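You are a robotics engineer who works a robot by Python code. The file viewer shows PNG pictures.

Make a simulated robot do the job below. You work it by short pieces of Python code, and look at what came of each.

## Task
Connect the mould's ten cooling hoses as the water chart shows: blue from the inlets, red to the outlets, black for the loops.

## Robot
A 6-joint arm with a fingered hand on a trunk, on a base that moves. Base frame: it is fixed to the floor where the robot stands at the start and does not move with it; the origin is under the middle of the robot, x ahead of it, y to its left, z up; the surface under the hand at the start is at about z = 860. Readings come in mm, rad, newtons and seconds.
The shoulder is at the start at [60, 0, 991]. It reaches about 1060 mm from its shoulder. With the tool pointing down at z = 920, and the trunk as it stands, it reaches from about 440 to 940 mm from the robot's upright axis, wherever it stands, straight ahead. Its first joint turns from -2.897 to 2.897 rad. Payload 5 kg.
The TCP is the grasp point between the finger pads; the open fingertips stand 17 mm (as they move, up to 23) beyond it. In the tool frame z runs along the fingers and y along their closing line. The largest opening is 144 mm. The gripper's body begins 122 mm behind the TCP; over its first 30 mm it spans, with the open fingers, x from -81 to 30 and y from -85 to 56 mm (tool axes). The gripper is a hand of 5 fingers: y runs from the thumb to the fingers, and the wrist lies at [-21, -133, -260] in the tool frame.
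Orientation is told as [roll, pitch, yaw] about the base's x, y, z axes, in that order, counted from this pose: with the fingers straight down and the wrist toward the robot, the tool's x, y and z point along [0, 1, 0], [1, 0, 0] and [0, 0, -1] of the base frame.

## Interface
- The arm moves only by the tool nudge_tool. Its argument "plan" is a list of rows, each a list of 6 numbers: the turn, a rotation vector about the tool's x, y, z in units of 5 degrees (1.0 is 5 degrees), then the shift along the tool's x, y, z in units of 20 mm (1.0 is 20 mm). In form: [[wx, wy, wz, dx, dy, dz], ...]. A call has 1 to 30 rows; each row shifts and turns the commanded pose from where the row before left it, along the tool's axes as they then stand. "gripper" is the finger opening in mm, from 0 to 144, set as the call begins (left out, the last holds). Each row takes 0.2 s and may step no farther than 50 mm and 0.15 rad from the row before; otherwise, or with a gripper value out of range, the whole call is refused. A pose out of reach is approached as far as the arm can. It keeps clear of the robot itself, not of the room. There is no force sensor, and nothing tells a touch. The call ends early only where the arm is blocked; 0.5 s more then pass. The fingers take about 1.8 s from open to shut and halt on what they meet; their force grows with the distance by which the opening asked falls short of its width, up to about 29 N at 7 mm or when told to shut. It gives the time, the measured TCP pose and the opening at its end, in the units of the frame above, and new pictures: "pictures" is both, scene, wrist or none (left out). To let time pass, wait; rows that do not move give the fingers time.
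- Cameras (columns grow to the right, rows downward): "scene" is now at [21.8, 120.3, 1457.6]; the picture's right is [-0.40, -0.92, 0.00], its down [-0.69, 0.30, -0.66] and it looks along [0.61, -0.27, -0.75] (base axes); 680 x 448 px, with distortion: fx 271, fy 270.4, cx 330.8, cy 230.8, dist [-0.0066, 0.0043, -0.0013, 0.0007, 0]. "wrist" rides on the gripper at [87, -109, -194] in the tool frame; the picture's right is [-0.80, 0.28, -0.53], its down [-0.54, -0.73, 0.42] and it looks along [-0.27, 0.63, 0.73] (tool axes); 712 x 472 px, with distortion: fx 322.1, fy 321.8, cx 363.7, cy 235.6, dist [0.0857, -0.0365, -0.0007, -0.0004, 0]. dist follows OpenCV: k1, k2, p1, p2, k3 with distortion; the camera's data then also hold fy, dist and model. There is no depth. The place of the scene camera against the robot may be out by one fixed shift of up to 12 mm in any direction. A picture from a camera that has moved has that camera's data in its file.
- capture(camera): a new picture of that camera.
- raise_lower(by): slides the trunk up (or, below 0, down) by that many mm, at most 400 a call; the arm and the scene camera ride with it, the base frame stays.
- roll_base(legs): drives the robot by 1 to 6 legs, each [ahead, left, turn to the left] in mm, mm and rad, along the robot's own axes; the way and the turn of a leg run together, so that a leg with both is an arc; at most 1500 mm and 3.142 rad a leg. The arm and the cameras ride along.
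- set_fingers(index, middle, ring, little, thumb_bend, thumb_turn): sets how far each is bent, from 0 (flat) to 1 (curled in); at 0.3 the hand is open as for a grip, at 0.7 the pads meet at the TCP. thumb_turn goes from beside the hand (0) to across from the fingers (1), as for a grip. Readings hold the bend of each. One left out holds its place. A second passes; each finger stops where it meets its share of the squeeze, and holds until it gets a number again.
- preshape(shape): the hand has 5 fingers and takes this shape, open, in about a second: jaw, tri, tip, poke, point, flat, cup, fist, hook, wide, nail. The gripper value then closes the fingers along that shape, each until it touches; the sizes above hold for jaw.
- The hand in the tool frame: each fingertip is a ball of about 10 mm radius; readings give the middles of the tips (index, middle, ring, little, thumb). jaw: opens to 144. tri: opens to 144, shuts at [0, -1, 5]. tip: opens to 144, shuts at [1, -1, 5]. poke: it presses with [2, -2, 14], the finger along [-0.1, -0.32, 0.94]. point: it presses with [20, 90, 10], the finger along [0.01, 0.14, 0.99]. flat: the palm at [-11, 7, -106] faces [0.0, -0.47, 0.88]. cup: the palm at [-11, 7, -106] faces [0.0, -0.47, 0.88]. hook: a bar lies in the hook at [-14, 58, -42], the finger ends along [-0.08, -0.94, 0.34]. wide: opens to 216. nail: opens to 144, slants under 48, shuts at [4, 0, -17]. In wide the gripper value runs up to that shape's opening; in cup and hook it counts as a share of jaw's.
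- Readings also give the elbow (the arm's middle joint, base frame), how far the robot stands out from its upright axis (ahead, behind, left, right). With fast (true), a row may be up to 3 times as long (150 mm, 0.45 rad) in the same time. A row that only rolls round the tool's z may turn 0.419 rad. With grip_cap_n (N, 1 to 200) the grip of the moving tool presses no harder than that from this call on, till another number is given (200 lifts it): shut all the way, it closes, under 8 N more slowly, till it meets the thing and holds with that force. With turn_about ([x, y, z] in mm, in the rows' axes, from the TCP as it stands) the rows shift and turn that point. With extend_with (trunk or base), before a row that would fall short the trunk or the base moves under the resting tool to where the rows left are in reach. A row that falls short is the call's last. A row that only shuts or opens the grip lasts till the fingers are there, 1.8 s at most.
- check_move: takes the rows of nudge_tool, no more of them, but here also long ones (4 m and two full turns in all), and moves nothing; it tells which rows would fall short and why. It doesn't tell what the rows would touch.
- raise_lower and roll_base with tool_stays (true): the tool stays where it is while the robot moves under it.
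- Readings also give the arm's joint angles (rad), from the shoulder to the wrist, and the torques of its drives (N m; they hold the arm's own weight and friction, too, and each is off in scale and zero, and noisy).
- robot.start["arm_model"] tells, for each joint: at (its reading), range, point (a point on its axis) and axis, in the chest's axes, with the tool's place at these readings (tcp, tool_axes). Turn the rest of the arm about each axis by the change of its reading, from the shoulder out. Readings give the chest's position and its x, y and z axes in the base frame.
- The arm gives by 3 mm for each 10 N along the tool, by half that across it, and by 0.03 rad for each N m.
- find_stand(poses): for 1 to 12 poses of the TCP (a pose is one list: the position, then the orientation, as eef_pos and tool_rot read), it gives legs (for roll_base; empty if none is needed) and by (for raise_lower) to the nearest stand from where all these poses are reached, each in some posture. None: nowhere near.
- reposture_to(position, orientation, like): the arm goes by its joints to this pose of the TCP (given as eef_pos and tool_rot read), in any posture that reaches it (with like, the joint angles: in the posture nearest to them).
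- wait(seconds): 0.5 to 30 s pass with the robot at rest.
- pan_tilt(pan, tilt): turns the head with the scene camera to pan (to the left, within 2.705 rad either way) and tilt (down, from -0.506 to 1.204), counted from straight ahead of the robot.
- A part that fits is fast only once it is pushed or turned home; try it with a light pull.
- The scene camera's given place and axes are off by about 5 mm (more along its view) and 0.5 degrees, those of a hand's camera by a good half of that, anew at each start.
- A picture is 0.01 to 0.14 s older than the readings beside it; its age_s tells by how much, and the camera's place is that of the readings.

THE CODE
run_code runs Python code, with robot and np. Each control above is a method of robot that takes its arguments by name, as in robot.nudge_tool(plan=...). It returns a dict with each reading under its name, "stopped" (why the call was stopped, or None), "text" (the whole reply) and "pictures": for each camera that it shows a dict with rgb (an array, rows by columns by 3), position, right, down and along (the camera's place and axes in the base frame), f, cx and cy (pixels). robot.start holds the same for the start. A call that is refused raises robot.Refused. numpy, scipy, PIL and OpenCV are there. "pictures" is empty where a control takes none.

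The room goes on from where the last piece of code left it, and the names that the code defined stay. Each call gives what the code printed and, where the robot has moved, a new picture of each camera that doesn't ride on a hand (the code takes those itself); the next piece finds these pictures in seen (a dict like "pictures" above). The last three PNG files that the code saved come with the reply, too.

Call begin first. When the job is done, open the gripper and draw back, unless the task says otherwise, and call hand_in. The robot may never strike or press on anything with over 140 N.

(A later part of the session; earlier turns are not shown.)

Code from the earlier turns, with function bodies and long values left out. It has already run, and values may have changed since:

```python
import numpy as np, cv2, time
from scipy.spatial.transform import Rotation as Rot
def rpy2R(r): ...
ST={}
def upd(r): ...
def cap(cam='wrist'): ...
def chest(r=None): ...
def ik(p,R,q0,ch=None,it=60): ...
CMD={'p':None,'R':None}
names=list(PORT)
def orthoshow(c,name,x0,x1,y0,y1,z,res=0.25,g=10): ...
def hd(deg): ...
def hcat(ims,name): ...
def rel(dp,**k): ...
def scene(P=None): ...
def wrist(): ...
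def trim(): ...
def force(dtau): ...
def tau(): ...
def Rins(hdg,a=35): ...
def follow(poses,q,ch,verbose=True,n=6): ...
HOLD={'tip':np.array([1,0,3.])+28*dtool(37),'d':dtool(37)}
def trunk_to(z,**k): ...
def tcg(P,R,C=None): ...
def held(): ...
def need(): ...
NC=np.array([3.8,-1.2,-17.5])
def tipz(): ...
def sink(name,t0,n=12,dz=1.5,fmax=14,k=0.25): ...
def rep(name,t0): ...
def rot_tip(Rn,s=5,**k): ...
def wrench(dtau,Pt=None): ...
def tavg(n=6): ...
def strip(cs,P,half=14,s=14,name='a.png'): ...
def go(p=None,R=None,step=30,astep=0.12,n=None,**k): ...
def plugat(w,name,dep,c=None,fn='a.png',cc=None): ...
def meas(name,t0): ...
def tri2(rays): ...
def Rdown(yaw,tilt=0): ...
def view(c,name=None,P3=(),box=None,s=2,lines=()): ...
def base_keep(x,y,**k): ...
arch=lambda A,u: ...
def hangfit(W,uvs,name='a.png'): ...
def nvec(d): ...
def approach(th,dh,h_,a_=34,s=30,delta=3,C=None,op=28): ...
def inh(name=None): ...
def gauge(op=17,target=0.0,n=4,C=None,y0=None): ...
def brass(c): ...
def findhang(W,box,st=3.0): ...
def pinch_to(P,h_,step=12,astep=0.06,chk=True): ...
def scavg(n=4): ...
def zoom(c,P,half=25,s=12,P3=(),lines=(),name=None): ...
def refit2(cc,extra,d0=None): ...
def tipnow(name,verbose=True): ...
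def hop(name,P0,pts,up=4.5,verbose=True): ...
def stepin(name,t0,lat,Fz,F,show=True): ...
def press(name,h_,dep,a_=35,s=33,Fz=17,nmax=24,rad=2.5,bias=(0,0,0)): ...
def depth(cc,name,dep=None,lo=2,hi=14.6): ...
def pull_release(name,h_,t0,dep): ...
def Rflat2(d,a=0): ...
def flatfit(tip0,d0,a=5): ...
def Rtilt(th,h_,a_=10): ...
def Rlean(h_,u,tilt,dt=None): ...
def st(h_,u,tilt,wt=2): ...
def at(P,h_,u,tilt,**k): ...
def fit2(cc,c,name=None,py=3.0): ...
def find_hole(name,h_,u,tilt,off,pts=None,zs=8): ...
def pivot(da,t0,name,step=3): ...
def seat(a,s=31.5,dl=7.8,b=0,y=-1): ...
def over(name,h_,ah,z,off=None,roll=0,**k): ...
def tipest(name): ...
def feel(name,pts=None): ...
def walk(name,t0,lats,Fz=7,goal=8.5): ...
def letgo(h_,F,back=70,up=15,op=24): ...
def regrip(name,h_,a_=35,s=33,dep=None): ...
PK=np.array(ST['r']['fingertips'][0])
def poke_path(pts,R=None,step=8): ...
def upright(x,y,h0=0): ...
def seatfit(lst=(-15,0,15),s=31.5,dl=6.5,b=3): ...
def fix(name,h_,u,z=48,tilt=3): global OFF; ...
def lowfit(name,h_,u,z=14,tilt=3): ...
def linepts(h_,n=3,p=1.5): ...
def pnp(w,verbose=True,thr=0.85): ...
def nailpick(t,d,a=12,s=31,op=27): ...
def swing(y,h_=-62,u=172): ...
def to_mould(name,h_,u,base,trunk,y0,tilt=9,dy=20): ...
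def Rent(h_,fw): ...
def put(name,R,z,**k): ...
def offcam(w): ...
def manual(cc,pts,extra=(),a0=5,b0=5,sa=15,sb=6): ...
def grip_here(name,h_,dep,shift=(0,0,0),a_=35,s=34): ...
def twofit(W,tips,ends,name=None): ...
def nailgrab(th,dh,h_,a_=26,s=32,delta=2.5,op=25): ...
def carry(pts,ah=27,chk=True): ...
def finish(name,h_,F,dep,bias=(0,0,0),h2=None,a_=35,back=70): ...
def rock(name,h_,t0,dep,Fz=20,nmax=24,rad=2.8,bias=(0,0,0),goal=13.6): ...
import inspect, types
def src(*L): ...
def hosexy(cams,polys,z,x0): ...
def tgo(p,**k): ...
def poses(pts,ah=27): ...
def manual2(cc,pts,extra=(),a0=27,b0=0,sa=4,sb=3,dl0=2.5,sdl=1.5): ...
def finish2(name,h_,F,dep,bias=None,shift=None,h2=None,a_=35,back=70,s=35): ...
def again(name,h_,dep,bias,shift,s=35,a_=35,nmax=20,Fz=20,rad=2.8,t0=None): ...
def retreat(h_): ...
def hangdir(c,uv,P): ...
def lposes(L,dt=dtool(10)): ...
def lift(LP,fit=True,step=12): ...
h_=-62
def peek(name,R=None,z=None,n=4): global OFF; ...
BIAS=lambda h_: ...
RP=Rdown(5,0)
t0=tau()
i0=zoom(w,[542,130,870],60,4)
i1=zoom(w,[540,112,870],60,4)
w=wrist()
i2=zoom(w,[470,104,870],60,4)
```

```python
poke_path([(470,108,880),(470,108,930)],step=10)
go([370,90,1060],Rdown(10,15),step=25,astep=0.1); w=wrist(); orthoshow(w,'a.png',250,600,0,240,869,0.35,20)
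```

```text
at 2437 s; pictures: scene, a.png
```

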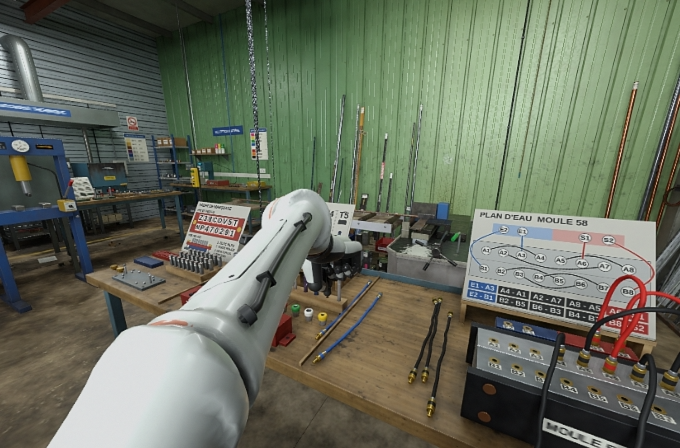

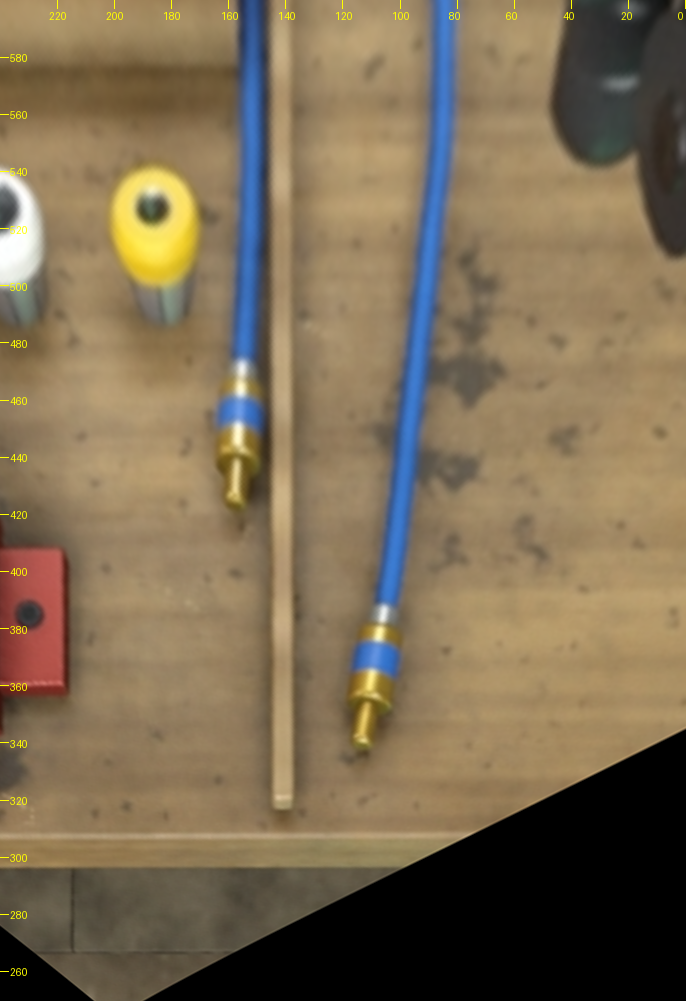

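```python
go(np.array([374,127,930])-RP@PK,RP,step=20,astep=0.1); trim()
poke_path([(374,127.5,884)],step=8); t0=tau(); poke_path([(374,127.5,874)],step=4); print(force(tau()-t0).round(1))
poke_path([(374,66,874)],step=6); poke_path([(374,74,877),(374,74,930)],step=12)
go([370,50,1060],Rdown(10,15),step=25,astep=0.1); upd(robot.preshape(shape='nail')); go(gripper=30); w=wrist(); orthoshow(w,'a.png',270,600,-40,200,869,0.35,20)
```

```text
trim [-1.552 -2.691 -0.904] [-0.006 -0.002  0.006]
[ 0.2 -0.7  0.1]
at 2451 s; pictures: scene, a.png
```

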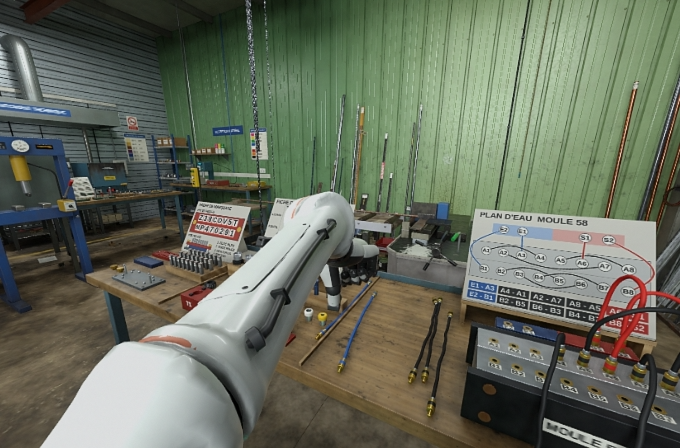

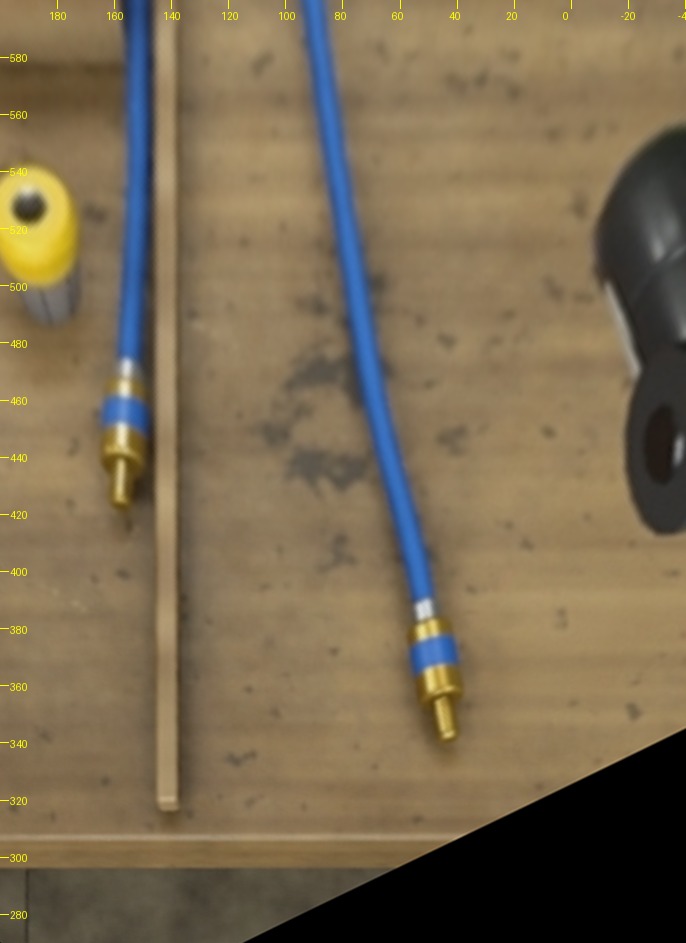

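```python
base_keep(-140,-290,tool_stays=True); print(ST['r']['robot x, y, heading'],ST['r']['joint angles'])
t,d=flatfit([342,42.5],[-0.98,-0.19,0],8); print(t,d)
LP=[([380,47,950],88,8,8),([420,40,1080],84,-5,-5),([450,30,1240],78,-28,-28),([450,20,1265],64,-42,-72),([450,20,1265],46,-45,-120),([450,20,1255],28,-54,-160),([450,20,1220],12,-62,-186)]
q=np.array(ST['r']['joint angles']); follow(lposes(LP),q,chest());
```

```text
[-144.0, -288.1, 1.832] [1.243, -0.108, 0.0, 1.6, -0.702, 0.976, 0.325]
fit tip [341.77   44.366 869.01 ] d [-0.983 -0.185 -0.001] rms 0.50 sd [0.053 0.12  0.071 0.01  0.002]
[341.77   44.366 869.01 ] [-0.983 -0.185 -0.001]
[381.  48. 932.] [ 1.59  0.57  0.95 -0.02  2.03 -2.05] sv 0.33 lim 0.81 err 0.000 elbow [  62. -177. 1126.] wr [ 456.  -76. 1187.]
[ 423.   41. 1062.] [ 1.61  0.74  0.33 -0.18  2.3  -1.82] sv 0.02 lim 0.22 err 0.042 elbow [ 106. -173. 1084.] wr [ 440.  -98. 1313.]
[ 454.   29. 1223.] [ 1.6   0.56  0.33 -0.2   2.07 -1.3 ] sv 0.06 lim 0.30 err 0.272 elbow [  59. -180. 1129.] wr [ 345. -110. 1417.]
[ 462.   16. 1252.] [ 1.4   0.11  0.99 -0.48  1.05 -0.42] sv 0.06 lim 0.30 err 0.200 elbow [ -86. -200. 1197.] wr [ 230.  -52. 1418.]
[ 464.    9. 1263.] [ 1.1   0.    1.52 -2.04  1.03  0.65] sv 0.37 lim 0.83 err 0.000 elbow [-125. -205. 1203.] wr [ 177.   69. 1263.]
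[ 461.    6. 1258.] [ 1.04  0.16  1.43 -2.24  1.33  0.17] sv 0.49 lim 0.63 err 0.000 elbow [ -90. -165. 1193.] wr [ 197.  129. 1224.]
[ 459.    5. 1223.] [ 1.01  0.28  1.25 -2.05  1.48 -0.28] sv 0.49 lim 0.66 err 0.000 elbow [ -63. -133. 1179.] wr [ 215.  166. 1235.]
at 2458 s; pictures: scene, a.png
```

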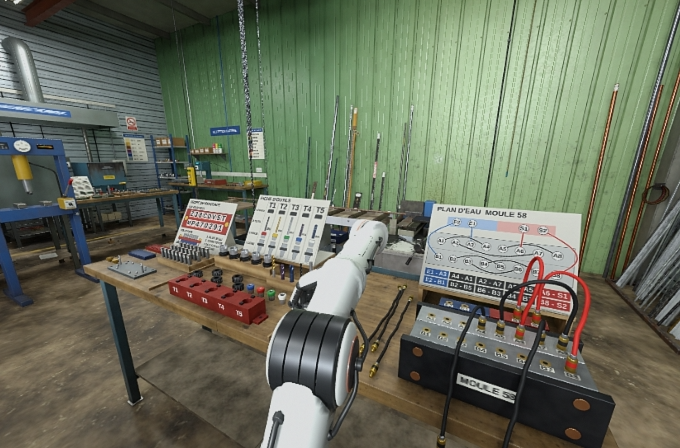

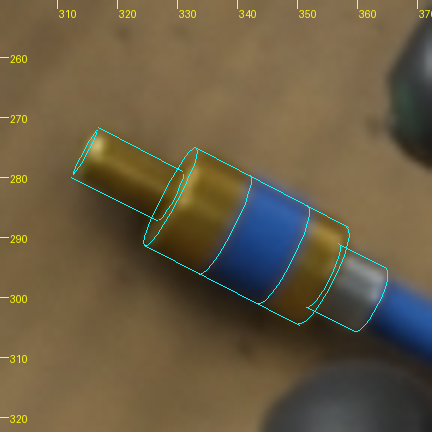

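```python
trunk_to(880,tool_stays=True)
LP=[([378,47,945],86,6,6),([385,38,1050],68,-8,-8),([400,28,1170],58,-27,-30),([420,20,1250],55,-42,-72),([440,20,1265],44,-45,-120),([450,20,1255],28,-54,-160),([450,20,1220],12,-62,-186)]
q=np.array(ST['r']['joint angles']); R0=Rflat2(d,12); follow([(tcg(t-31*d,R0,NC),R0)]+lposes(LP),q,chest());
```

```text
[372.  51. 851.] [ 1.58  0.62  1.15  0.07  1.86 -2.1 ] sv 0.39 lim 0.85 err 0.000 elbow [  74. -171. 1145.] wr [ 470.  -66. 1101.]
[380.  48. 927.] [ 1.59  0.5   1.13  0.08  1.83 -2.01] sv 0.41 lim 0.92 err 0.000 elbow [  43. -181. 1171.] wr [ 442.  -79. 1184.]
[ 392.   38. 1034.] [ 1.56  0.2   1.28  0.11  1.47 -1.71] sv 0.42 lim 1.04 err 0.000 elbow [ -49. -201. 1218.] wr [ 341.  -89. 1293.]
[ 410.   25. 1155.] [ 1.46  0.13  1.1  -0.19  1.37 -1.22] sv 0.40 lim 1.07 err 0.000 elbow [ -76. -201. 1225.] wr [ 273.  -65. 1398.]
[ 432.   14. 1238.] [ 1.31 -0.04  1.29 -0.68  0.92 -0.3 ] sv 0.42 lim 1.11 err 0.000 elbow [-133. -219. 1234.] wr [ 192.  -29. 1401.]
[ 454.    9. 1263.] [ 1.08 -0.03  1.62 -2.08  1.06  0.68] sv 0.38 lim 0.78 err 0.000 elbow [-133. -212. 1234.] wr [ 167.   69. 1267.]
[ 461.    6. 1258.] [ 1.04  0.15  1.51 -2.28  1.36  0.24] sv 0.51 lim 0.58 err 0.000 elbow [ -91. -166. 1223.] wr [ 197.  129. 1224.]
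[ 459.    5. 1223.] [ 1.01  0.27  1.34 -2.08  1.49 -0.2 ] sv 0.52 lim 0.62 err 0.000 elbow [ -65. -135. 1210.] wr [ 215.  166. 1235.]
at 2459 s; pictures: scene
```

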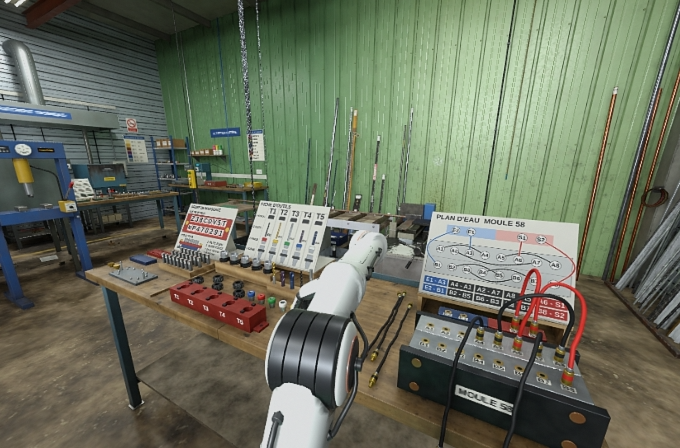

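```python
im=nailpick(t,d)
```

```text
Traceback (most recent call last):
  File "code276", line 1, in <module>
    im=nailpick(t,d)
  File "code198", line 4, in nailpick
    go(P+[0,0,25],R,step=15,gripper=op); trim()
    ~~^^^^^^^^^^^^^^^^^^^^^^^^^^^^^^^^^
  File "code104", line 15, in go
    CMD['p']=None; raise Short('off %s %s\n%s'%(e,er,r['text']))
                   ^^^^^^^^^^^^^^^^^^^^^^^^^^^^^^^^^^^^^^^^^^^^^
Short: off [-0.692  2.011  0.908] [0.156 0.188 1.752]
time_s: 2460.3
eef_pos: [371.4, 53.3, 879.5]
tool_rot: [0.214, 0.001, 1.76]
grip_width: 28.0
shape: nail
bend: [0.71, 0.93, 0.95, 0.96, 0.48, 1.0]
fingertips: [[3.3, 24.5, -15.0], [-12.1, -4.9, -66.7], [-35.3, -9.8, -78.6], [-51.9, -11.5, -88.3], [3.2, -25.0, -18.0]]
joint angles: [1.574, 0.614, 0.0, 1.087, 0.026, 1.941, -2.096]
joint torques: [0.83, -33.56, 2.03, -18.06, 2.13, 1.4, 0.13]
elbow: [71.2, -169.1, 1143.5]
joints allow a turn about the tool's z of: [3.142, -0.524]
trunk travel left (down, up): [-289.0, 301.0]
robot x, y, heading: [-143.9, -288.0, 1.832]
stands out: [319.0, 319.0, 319.0, 717.0]
chest position: [-139.3, -288.5, 879.2]
chest axes: [[-0.2621, 0.9651, 0.0003], [-0.9651, -0.2621, 0.0016], [0.0016, 0.0002, 1.0]]
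head pan, tilt: [-1.333, 0.26]
at 2460 s; pictures: scene
```

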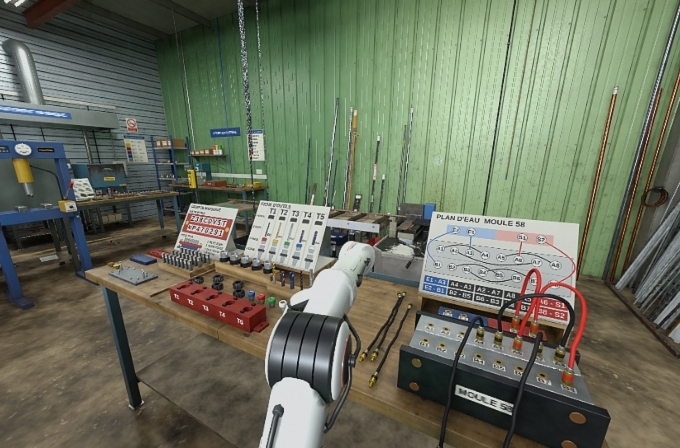

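```python
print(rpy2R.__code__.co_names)
R0=np.array([[0,1,0],[1,0,0],[0,0,-1.]]).T
upd(robot.wait(seconds=0.5)); CMD['p']=None
print(Rot.from_matrix(ST['R']@Rflat2(d,12).T).as_rotvec(), ST['p'])
import builtins
used=set()
for k,v in list(globals().items()):
    if isinstance(v,types.FunctionType) and v.__module__ in (None,'__main__',globals().get('__name__')):
        def names(co):
            s=set(co.co_names)
            for c_o in co.co_consts:
                if isinstance(c_o,types.CodeType): s|=names(c_o)
            return s
        used|=names(v.__code__)
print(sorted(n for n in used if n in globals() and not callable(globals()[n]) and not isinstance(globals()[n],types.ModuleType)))
```

```text
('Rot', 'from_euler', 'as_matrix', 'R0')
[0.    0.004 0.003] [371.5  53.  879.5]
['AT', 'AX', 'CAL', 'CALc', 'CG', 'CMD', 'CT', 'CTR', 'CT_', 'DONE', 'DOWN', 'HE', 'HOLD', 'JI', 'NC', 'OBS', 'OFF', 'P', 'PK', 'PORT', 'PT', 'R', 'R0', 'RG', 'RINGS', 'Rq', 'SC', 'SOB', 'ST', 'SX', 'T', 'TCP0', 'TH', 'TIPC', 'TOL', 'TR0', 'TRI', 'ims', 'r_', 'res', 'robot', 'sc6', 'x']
at 2461 s; pictures: scene
```

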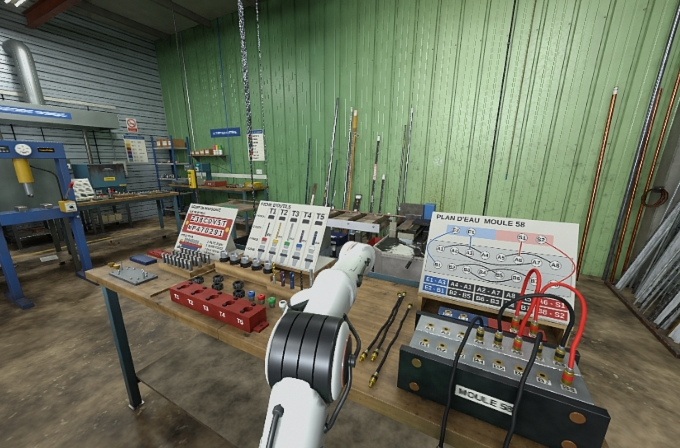

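```python
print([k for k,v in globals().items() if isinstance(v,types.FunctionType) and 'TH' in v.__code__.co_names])
im=nailpick(t,d)
```

```text
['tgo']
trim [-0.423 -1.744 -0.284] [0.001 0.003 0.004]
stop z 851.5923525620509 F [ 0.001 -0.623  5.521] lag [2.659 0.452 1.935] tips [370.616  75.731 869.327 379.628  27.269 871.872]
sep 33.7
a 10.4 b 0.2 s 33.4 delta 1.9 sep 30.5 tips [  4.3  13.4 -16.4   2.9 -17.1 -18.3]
at 2471 s; pictures: scene, b.png
```

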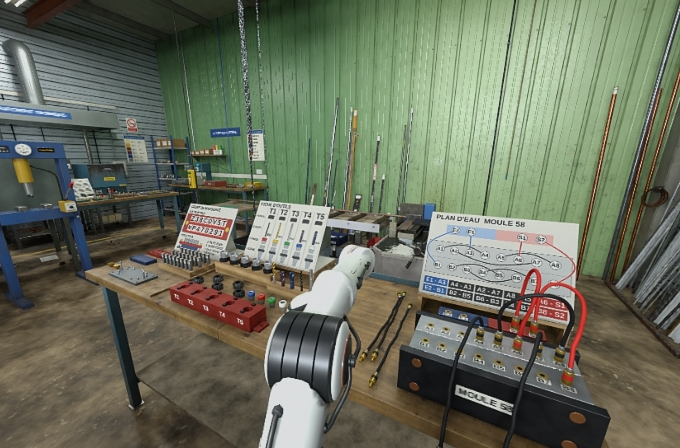

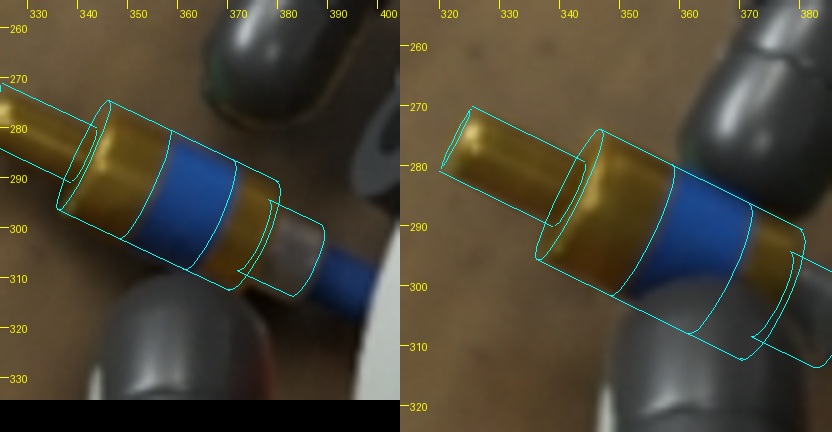

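```python
c=scene(np.array([450,-30,1050.]))
lift(LP)
```

```text
86 sep 30.5 [  4.3  13.4 -16.4   2.9 -17.1 -18.3]
68 sep 30.5 [  4.4  13.4 -15.8   2.9 -17.1 -18.3]
58 sep 28.6 [  4.2  12.5 -16.4   2.8 -16.1 -18.2]
55 sep 28.2 [  5.4  12.  -15.4   4.  -16.2 -17.2]
44 sep 27.8 [  5.4  12.  -15.4   4.6 -15.8 -16.8]
28 sep 27.8 [  5.4  12.  -15.4   4.6 -15.8 -16.8]
12 sep 27.5 [  5.4  12.  -15.4   2.6 -15.5 -18. ]
in hand: tip [ 35.251  -2.016 -27.779] a -28.9 b -4.2 s 32.5 off [3.09  1.57  5.363] lean [ 10.6 -28.6]
at 2490 s; pictures: scene, b.png
```

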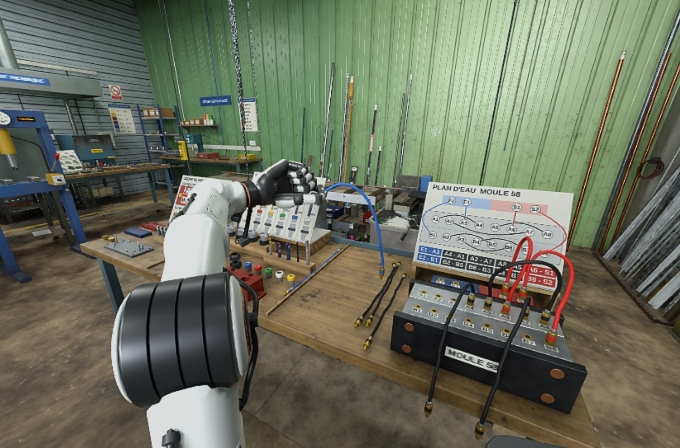

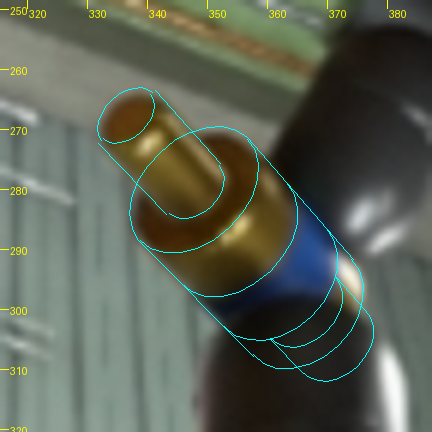

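```python
q=np.array(ST['r']['joint angles'])
LD=[([480,10,1225],36,-52,-52),([510,0,1200],48,-40,-40),([470,15,1090],62,-36,-36),([410,40,980],78,-34,-34),([378,55,895],88,-32,-32),([378,55,875],90,-32,-32)]
o=follow(lposes(LD,HOLD['d']),q,chest()); print()
Rq_=Rflat2(-hd(-32),12); 
LP=[([378,55,873],90,-32,-32),([385,50,945],86,-18,-32),([400,42,1030],78,10,-32),([420,35,1130],72,18,-36),([435,25,1230],68,0,-55),([440,20,1265],60,-28,-88),([445,20,1265],44,-45,-124),([450,20,1255],28,-54,-160),([450,20,1220],12,-62,-186)]
follow(lposes(LP),o[-1][0],chest());
```

```text
[ 492.   -4. 1227.] [ 1.1   0.2   1.34 -1.81  1.18 -0.25] sv 0.47 lim 0.82 err 0.000 elbow [ -75. -159. 1217.] wr [ 227.  116. 1269.]
[ 524.  -11. 1198.] [ 1.25  0.13  1.37 -1.34  0.8  -0.33] sv 0.37 lim 1.11 err 0.000 elbow [ -85. -184. 1224.] wr [ 252.   42. 1293.]
[ 484.    6. 1084.] [ 1.26  0.04  1.62 -1.1   0.67 -0.26] sv 0.33 lim 0.95 err 0.000 elbow [-112. -203. 1230.] wr [ 233.   22. 1235.]
[422.  33. 969.] [ 1.25 -0.02  1.83 -0.8   0.57 -0.25] sv 0.29 lim 0.74 err 0.000 elbow [-128. -213. 1233.] wr [ 213.   12. 1173.]
[389.  49. 882.] [ 1.27  0.01  1.96 -0.53  0.42 -0.32] sv 0.22 lim 0.61 err 0.000 elbow [-121. -210. 1232.] wr [ 212.    1. 1111.]
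[389.  49. 862.] [ 1.29  0.03  1.97 -0.46  0.39 -0.36] sv 0.20 lim 0.59 err 0.000 elbow [-113. -206. 1231.] wr [ 218.   -3. 1094.]

[379.  56. 855.] [ 1.57  0.29  1.62  0.38  1.11 -1.32] sv 0.25 lim 0.65 err 0.000 elbow [ -22. -196. 1206.] wr [ 365.  -92. 1108.]
[390.  54. 928.] [ 1.64  0.15  1.7   0.64  1.06 -1.55] sv 0.51 lim 0.86 err 0.000 elbow [ -65. -214. 1222.] wr [ 332. -135. 1145.]
[ 410.   51. 1018.] [ 1.77  0.07  1.85  1.21  1.18 -2.25] sv 0.51 lim 0.72 err 0.000 elbow [ -94. -227. 1229.] wr [ 305. -200. 1128.]
[ 432.   45. 1121.] [ 1.8   0.04  1.75  1.33  1.24 -2.36] sv 0.56 lim 0.64 err 0.000 elbow [-102. -229. 1230.] wr [ 307. -213. 1180.]
[ 450.   30. 1222.] [ 1.69 -0.12  1.68  1.34  0.71 -1.99] sv 0.34 lim 0.69 err 0.000 elbow [-160. -232. 1234.] wr [ 245. -171. 1279.]
[ 456.   16. 1259.] [ 1.32 -0.19  1.69 -1.57  0.34  0.95] sv 0.03 lim 0.84 err 0.000 elbow [-181. -246. 1233.] wr [ 173.  -46. 1301.]
[ 459.    8. 1264.] [ 1.09 -0.01  1.62 -2.16  1.09  0.71] sv 0.23 lim 0.70 err 0.000 elbow [-128. -206. 1232.] wr [ 173.   74. 1254.]
[ 461.    6. 1258.] [ 1.04  0.15  1.51 -2.28  1.35  0.24] sv 0.52 lim 0.59 err 0.000 elbow [ -91. -166. 1222.] wr [ 197.  129. 1224.]
[ 459.    5. 1223.] [ 1.01  0.27  1.33 -2.07  1.48 -0.21] sv 0.52 lim 0.63 err 0.000 elbow [ -66. -135. 1209.] wr [ 215.  166. 1235.]
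at 2490 s; pictures: none, as the robot has not moved
```

```python
cp,cR=chest()
for z in (780,720):
    ch=(np.array([cp[0],cp[1],z]),cR); print('trunk',z)
    p_,R_=lposes(LP[:1])[0]; q_,e=ik(p_,R_,np.array([1.57,0.29,0,1.62,0.38,1.11,-1.32]),ch); print(e)
    follow(lposes(LP),q_,ch)
```

```text
trunk 780
4.7595966565670537e-07
[379.  56. 855.] [ 1.57  0.25  1.42  0.23  1.33 -1.24] sv 0.51 lim 1.14 err 0.000 elbow [ -33. -199. 1113.] wr [ 365.  -92. 1108.]
[390.  54. 928.] [ 1.64  0.13  1.49  0.46  1.24 -1.4 ] sv 0.52 lim 1.08 err 0.000 elbow [ -72. -215. 1126.] wr [ 332. -135. 1145.]
[ 410.   51. 1018.] [ 1.77  0.03  1.65  1.06  1.21 -1.99] sv 0.54 lim 0.92 err 0.000 elbow [-106. -228. 1133.] wr [ 305. -200. 1128.]
[ 432.   45. 1121.] [ 1.8   0.04  1.51  1.2   1.23 -2.08] sv 0.53 lim 0.92 err 0.000 elbow [-102. -229. 1132.] wr [ 307. -213. 1180.]
[ 450.   30. 1222.] [ 1.69 -0.06  1.36  1.    0.77 -1.6 ] sv 0.35 lim 0.98 err 0.000 elbow [-136. -229. 1136.] wr [ 245. -171. 1280.]
[ 456.   16. 1259.] [ 1.32 -0.11  1.36 -0.96  0.46  0.24] sv 0.16 lim 1.16 err 0.000 elbow [-156. -232. 1136.] wr [ 173.  -46. 1301.]
[ 459.    8. 1264.] [ 1.09  0.04  1.32 -1.95  1.03  0.42] sv 0.26 lim 0.91 err 0.000 elbow [-115. -194. 1132.] wr [ 173.   74. 1254.]
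[ 461.    6. 1258.] [ 1.04  0.19  1.22 -2.13  1.27 -0.  ] sv 0.44 lim 0.73 err 0.000 elbow [ -82. -156. 1120.] wr [ 197.  129. 1224.]
[ 459.    5. 1223.] [ 1.01  0.34  1.   -1.98  1.47 -0.48] sv 0.38 lim 0.77 err 0.000 elbow [ -51. -119. 1101.] wr [ 215.  166. 1235.]
trunk 720
1.1502087429739926e-08
[379.  56. 855.] [ 1.57  0.26  1.26  0.14  1.49 -1.21] sv 0.46 lim 1.23 err 0.000 elbow [ -30. -198. 1051.] wr [ 365.  -92. 1108.]
[390.  54. 928.] [ 1.64  0.15  1.31  0.36  1.38 -1.33] sv 0.47 lim 1.22 err 0.000 elbow [ -64. -213. 1064.] wr [ 332. -135. 1145.]
[ 410.   51. 1018.] [ 1.77  0.04  1.49  0.96  1.25 -1.83] sv 0.50 lim 1.08 err 0.000 elbow [-102. -228. 1072.] wr [ 305. -200. 1128.]
[ 432.   45. 1121.] [ 1.8   0.07  1.32  1.1   1.24 -1.91] sv 0.48 lim 1.07 err 0.000 elbow [ -90. -229. 1070.] wr [ 307. -213. 1180.]
[ 450.   30. 1222.] [ 1.69  0.03  1.11  0.79  0.86 -1.39] sv 0.35 lim 1.08 err 0.000 elbow [-107. -224. 1073.] wr [ 245. -171. 1280.]
[ 456.   16. 1259.] [ 1.32 -0.02  1.1  -0.77  0.61 -0.05] sv 0.25 lim 1.07 err 0.000 elbow [-127. -215. 1075.] wr [ 173.  -46. 1301.]
[ 459.    8. 1264.] [ 1.09  0.12  1.07 -1.81  1.03  0.2 ] sv 0.29 lim 1.04 err 0.000 elbow [ -96. -176. 1067.] wr [ 173.   74. 1254.]
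[ 461.    6. 1258.] [ 1.04  0.26  0.97 -2.02  1.24 -0.19] sv 0.36 lim 0.84 err 0.000 elbow [ -65. -138. 1051.] wr [ 197.  129. 1224.]
[ 459.    5. 1223.] [ 1.01  0.46  0.65 -1.91  1.49 -0.72] sv 0.22 lim 0.62 err 0.000 elbow [ -25.  -91. 1020.] wr [ 215.  166. 1235.]
at 2490 s; pictures: none, as the robot has not moved
```

```python
trunk_to(735,tool_stays=True); need(); c=scene(np.array([480,-30,950.])); ims=[]
dt=HOLD['d'].copy()
for (p,R),L in zip(lposes(LD[:5],dt),LD):
    go(p,R,step=12,astep=0.06); need(); print(L[1],'sep %.1f'%held()); c=scene(); ims.append(zoom(c,[480,-30,1000],100,1.7))
w=wrist(); im=fit2(w,None); hcat(ims,'a.png'); im.save('b.png'); print(w['p']+w['R']@HOLD['tip'],w['R']@HOLD['d'])
```

```text
36 sep 27.5
48 sep 27.5
62 sep 27.5
78 sep 29.2
88 sep 29.8
in hand: tip [ 36.109   1.34  -26.618] a -27.0 b 2.0 s 33.0 off [2.918 1.415 5.841] lean [ 44.9 -35.4]
[352.04   74.466 888.565] [-0.784  0.618 -0.059]
at 2506 s; pictures: scene, a.png, b.png
```

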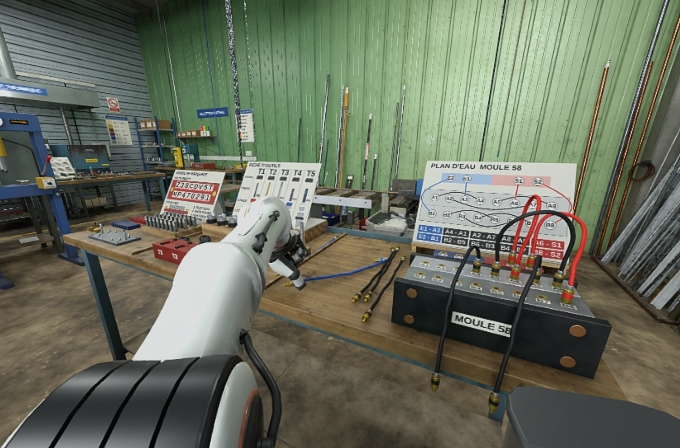

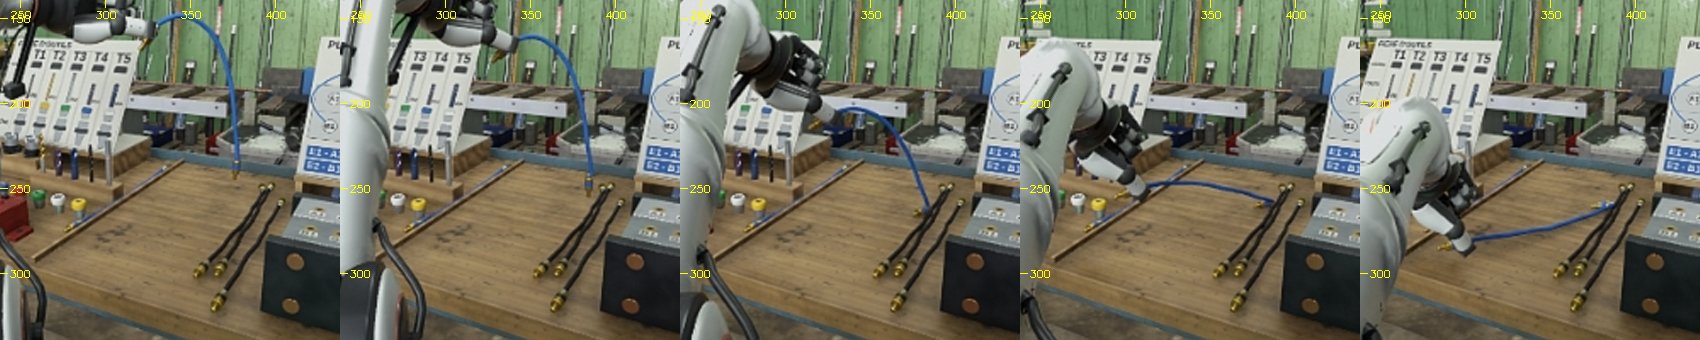

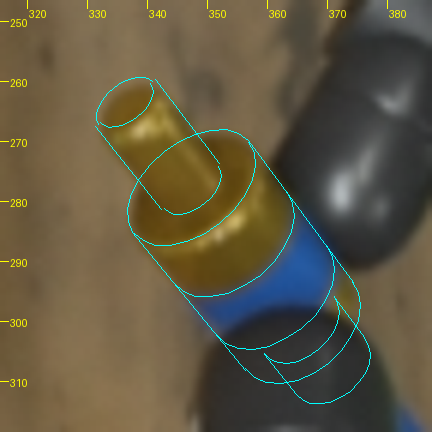

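```python
t0=tau(); rel([0,0,-10],step=5)
for i in range(6):
    rel([0,0,-2]); F=force(tau()-t0)
    if F[2]>3: break
print(i,F); go(gripper=30); rel([0,0,40],step=10)
t,d=flatfit([352,74],[-0.79,0.61,0],8); print(t,d)
c=scavg(2); orthoshow(c,'b.png',290,830,-260,240,869,0.6,50)
```

```text
5 [-0.4   -0.115  0.37 ]
fit tip [353.016  78.976 869.004] d [-0.835  0.551 -0.   ] rms 0.51 sd [0.083 0.087 0.07  0.009 0.002]
[353.016  78.976 869.004] [-0.835  0.551 -0.   ]
at 2515 s; pictures: scene, a.png, b.png
```

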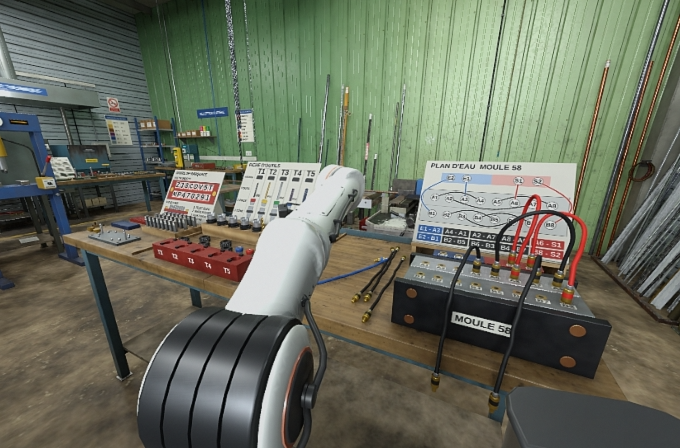

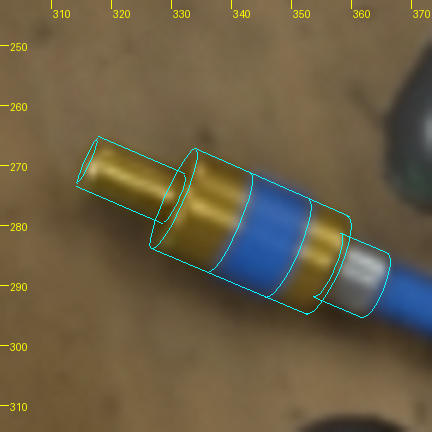

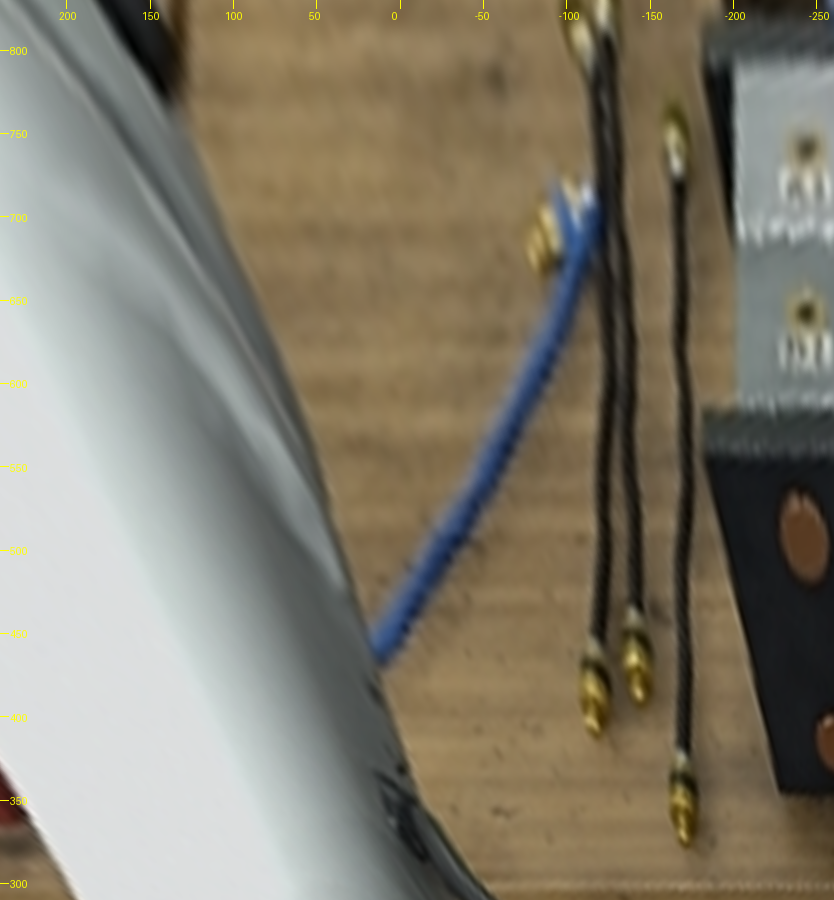

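```python
rel([0,0,80],step=20); go([590,-130,1050],Rdown(10,20),step=25,astep=0.1); w=wrist(); hcat([zoom(w,[690,-100,869],50,7)],'a.png'); view(w,'b.png',s=1.3)
```

```text
at 2519 s; pictures: scene, a.png, b.png
```

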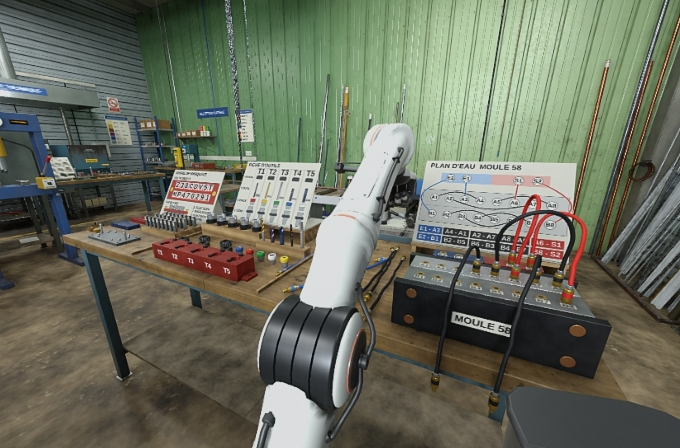

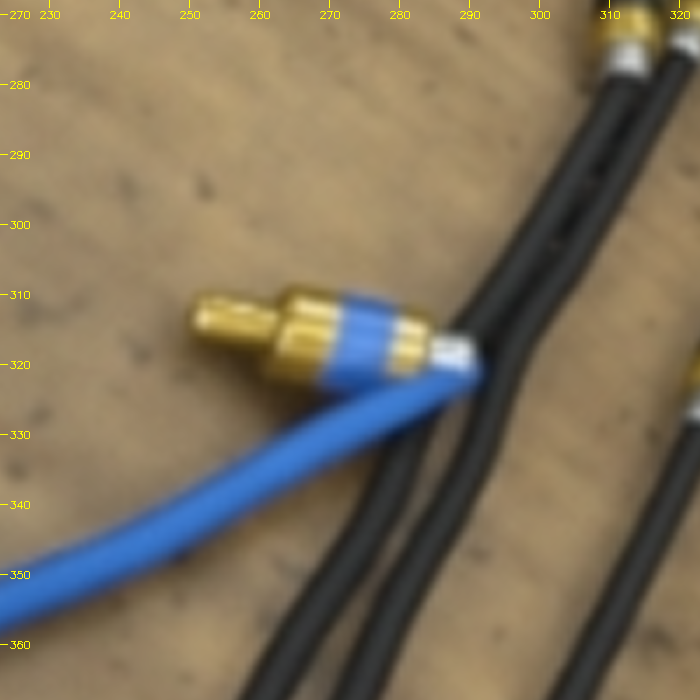

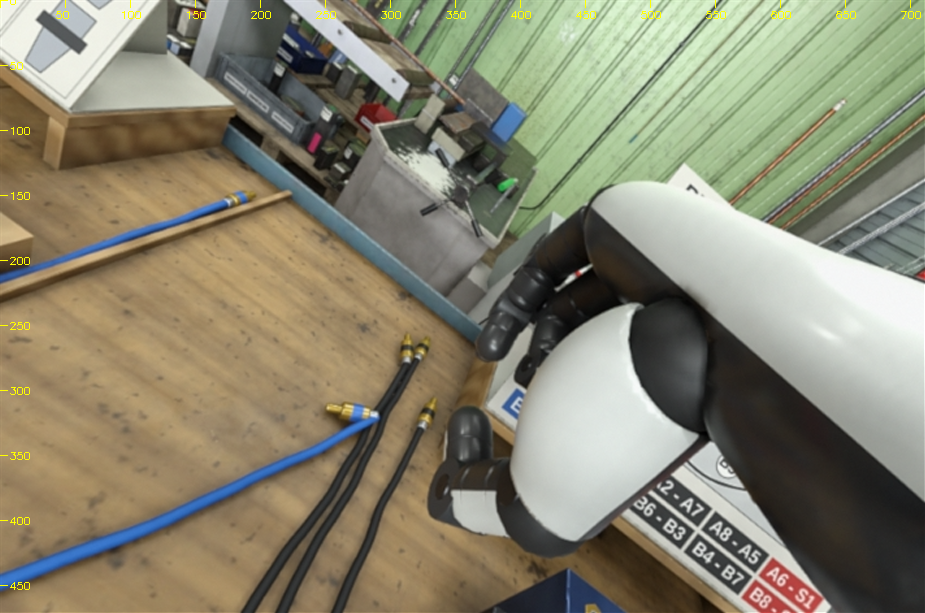

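```python
go([400,20,1020],Rflat2(d,8),step=25,astep=0.1)
t,d=flatfit(t,d,8)
im=nailpick(t,d)
```

```text
fit tip [353.151  79.275 869.001] d [-0.831  0.556 -0.   ] rms 0.48 sd [0.083 0.086 0.07  0.009 0.002]
trim [-0.737 -0.596  2.761] [ 0.     0.006 -0.001]
stop z 852.5923525620509 F [ 0.021 -0.485  4.759] lag [-1.101 -0.721  1.34 ] tips [391.973  81.755 870.408 366.164  41.981 873.075]
sep 33.7
a 11.0 b 0.1 s 30.2 delta 2.2 sep 29.2 tips [  5.4  12.4 -15.9   2.7 -16.8 -18.4]
at 2534 s; pictures: scene, a.png, b.png
```

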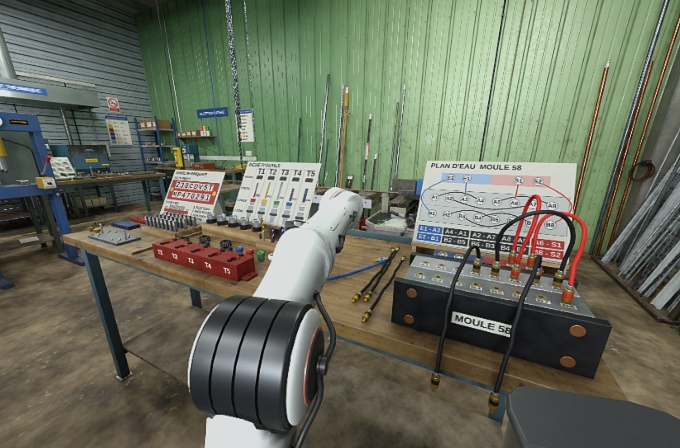

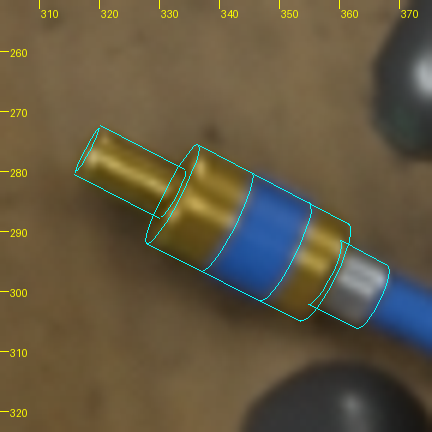

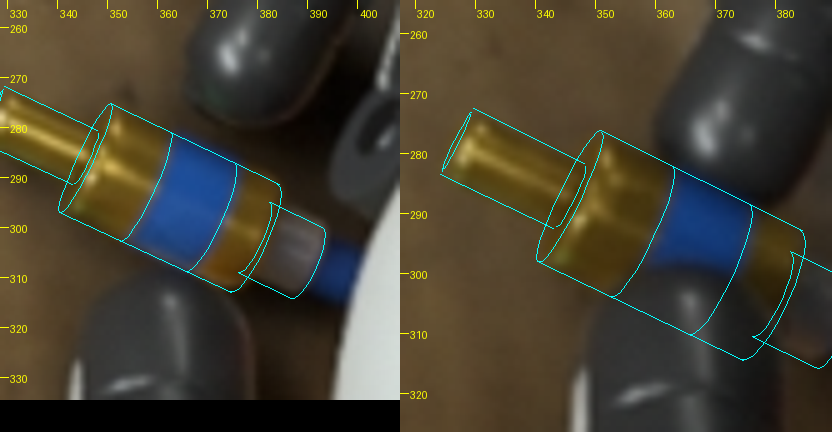

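```python
def lift(LP,step=14):
    ims=[]; ims2=[]
    for (p,R),(P,th,hh,uu) in zip(lposes(LP),LP):
        go(p,R,step=step,astep=0.07); need(); print(th,'sep %.1f'%held(),end=' | ')
        if th<84:
            w=cap('wrist'); ims2.append(view(w,box=(315,255,390,325),s=2.8))
            c=scene(); ims.append(zoom(c,np.array(P)+[0,-50,-130],110,1.0,[np.array(P)+165*hd(uu)+[0,0,-260]]))
    print(); w,im=seatfit(np.arange(-12,25,4),dl=5); hcat(ims,'a.png'); hcat(ims2+[im],'b.png')
LP=[([388,56,945],86,-16,-33),([412,44,1030],78,14,-32),([440,30,1130],72,24,-36),([455,22,1230],66,4,-58),([450,20,1265],58,-24,-90),([445,20,1265],44,-45,-124),([450,20,1255],28,-54,-160),([440,10,1220],12,-62,-186)]
q=np.array(ST['r']['joint angles']); o=follow(lposes(LP),q,chest())
assert min(x_[1] for x_ in o)>0.15 and max(x_[3] for x_ in o)<1e-3
c=scene(np.array([450,-30,1080.])); lift(LP)
```

```text
[393.  60. 928.] [ 1.64  0.13  1.42  0.47  1.27 -1.36] sv 0.48 lim 1.15 err 0.000 elbow [ -74. -216. 1084.] wr [ 327. -137. 1135.]
[ 422.   54. 1019.] [ 1.78  0.07  1.55  1.09  1.25 -1.98] sv 0.52 lim 1.02 err 0.000 elbow [ -93. -229. 1089.] wr [ 317. -204. 1110.]
[ 452.   41. 1123.] [ 1.82  0.12  1.37  1.26  1.29 -2.11] sv 0.50 lim 0.89 err 0.000 elbow [ -74. -231. 1085.] wr [ 333. -225. 1153.]
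[ 471.   28. 1224.] [ 1.7   0.    1.26  1.12  0.74 -1.71] sv 0.33 lim 0.94 err 0.000 elbow [-116. -227. 1092.] wr [ 261. -175. 1251.]
[ 467.   16. 1260.] [ 1.34 -0.07  1.27 -0.91  0.4   0.16] sv 0.14 lim 1.21 err 0.000 elbow [-142. -225. 1094.] wr [ 182.  -50. 1279.]
[ 459.    8. 1264.] [ 1.09  0.1   1.15 -1.85  1.03  0.27] sv 0.23 lim 1.01 err 0.000 elbow [-103. -183. 1087.] wr [ 173.   74. 1254.]
[ 461.    6. 1258.] [ 1.04  0.24  1.05 -2.06  1.25 -0.13] sv 0.39 lim 0.81 err 0.000 elbow [ -71. -145. 1073.] wr [ 197.  129. 1224.]
[ 449.   -5. 1223.] [ 1.01  0.35  0.87 -1.94  1.48 -0.61] sv 0.33 lim 0.83 err 0.000 elbow [ -48. -116. 1057.] wr [ 205.  156. 1235.]
Traceback (most recent call last):
  File "code286", line 11, in <module>
    assert min(x_[1] for x_ in o)>0.15 and max(x_[3] for x_ in o)<1e-3
           ^^^^^^^^^^^^^^^^^^^^^^^^^^^^^^^^^^^^^^^^^^^^^^^^^^^^^^^^^^^
AssertionError
at 2534 s; pictures: none, as the robot has not moved
```

```python
LP[3]=([455,22,1230],68,0,-56); LP[4]=([450,20,1265],61,-29,-88)
o=follow(lposes(LP),q,chest(),verbose=False); print([round(x_[1],2) for x_ in o])
assert min(x_[1] for x_ in o)>0.17 and max(x_[3] for x_ in o)<1e-3
c=scene(np.array([450,-30,1080.])); lift(LP)
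```

```text
[np.float64(0.48), np.float64(0.52), np.float64(0.5), np.float64(0.34), np.float64(0.23), np.float64(0.28), np.float64(0.39), np.float64(0.33)]
86 sep 30.7 | 78 sep 29.5 | 72 sep 28.8 | 68 sep 27.9 | 61 sep 28.7 | 44 sep 29.7 | 28 sep 28.4 | 12 sep 29.0 | 
in hand: tip [ 35.601   2.31  -14.406] a -9.4 b 4.4 s 31.0 off [1.263 1.146 8.156] lean [ -6.3 -17.5]
at 2555 s; pictures: scene, a.png, b.png
```

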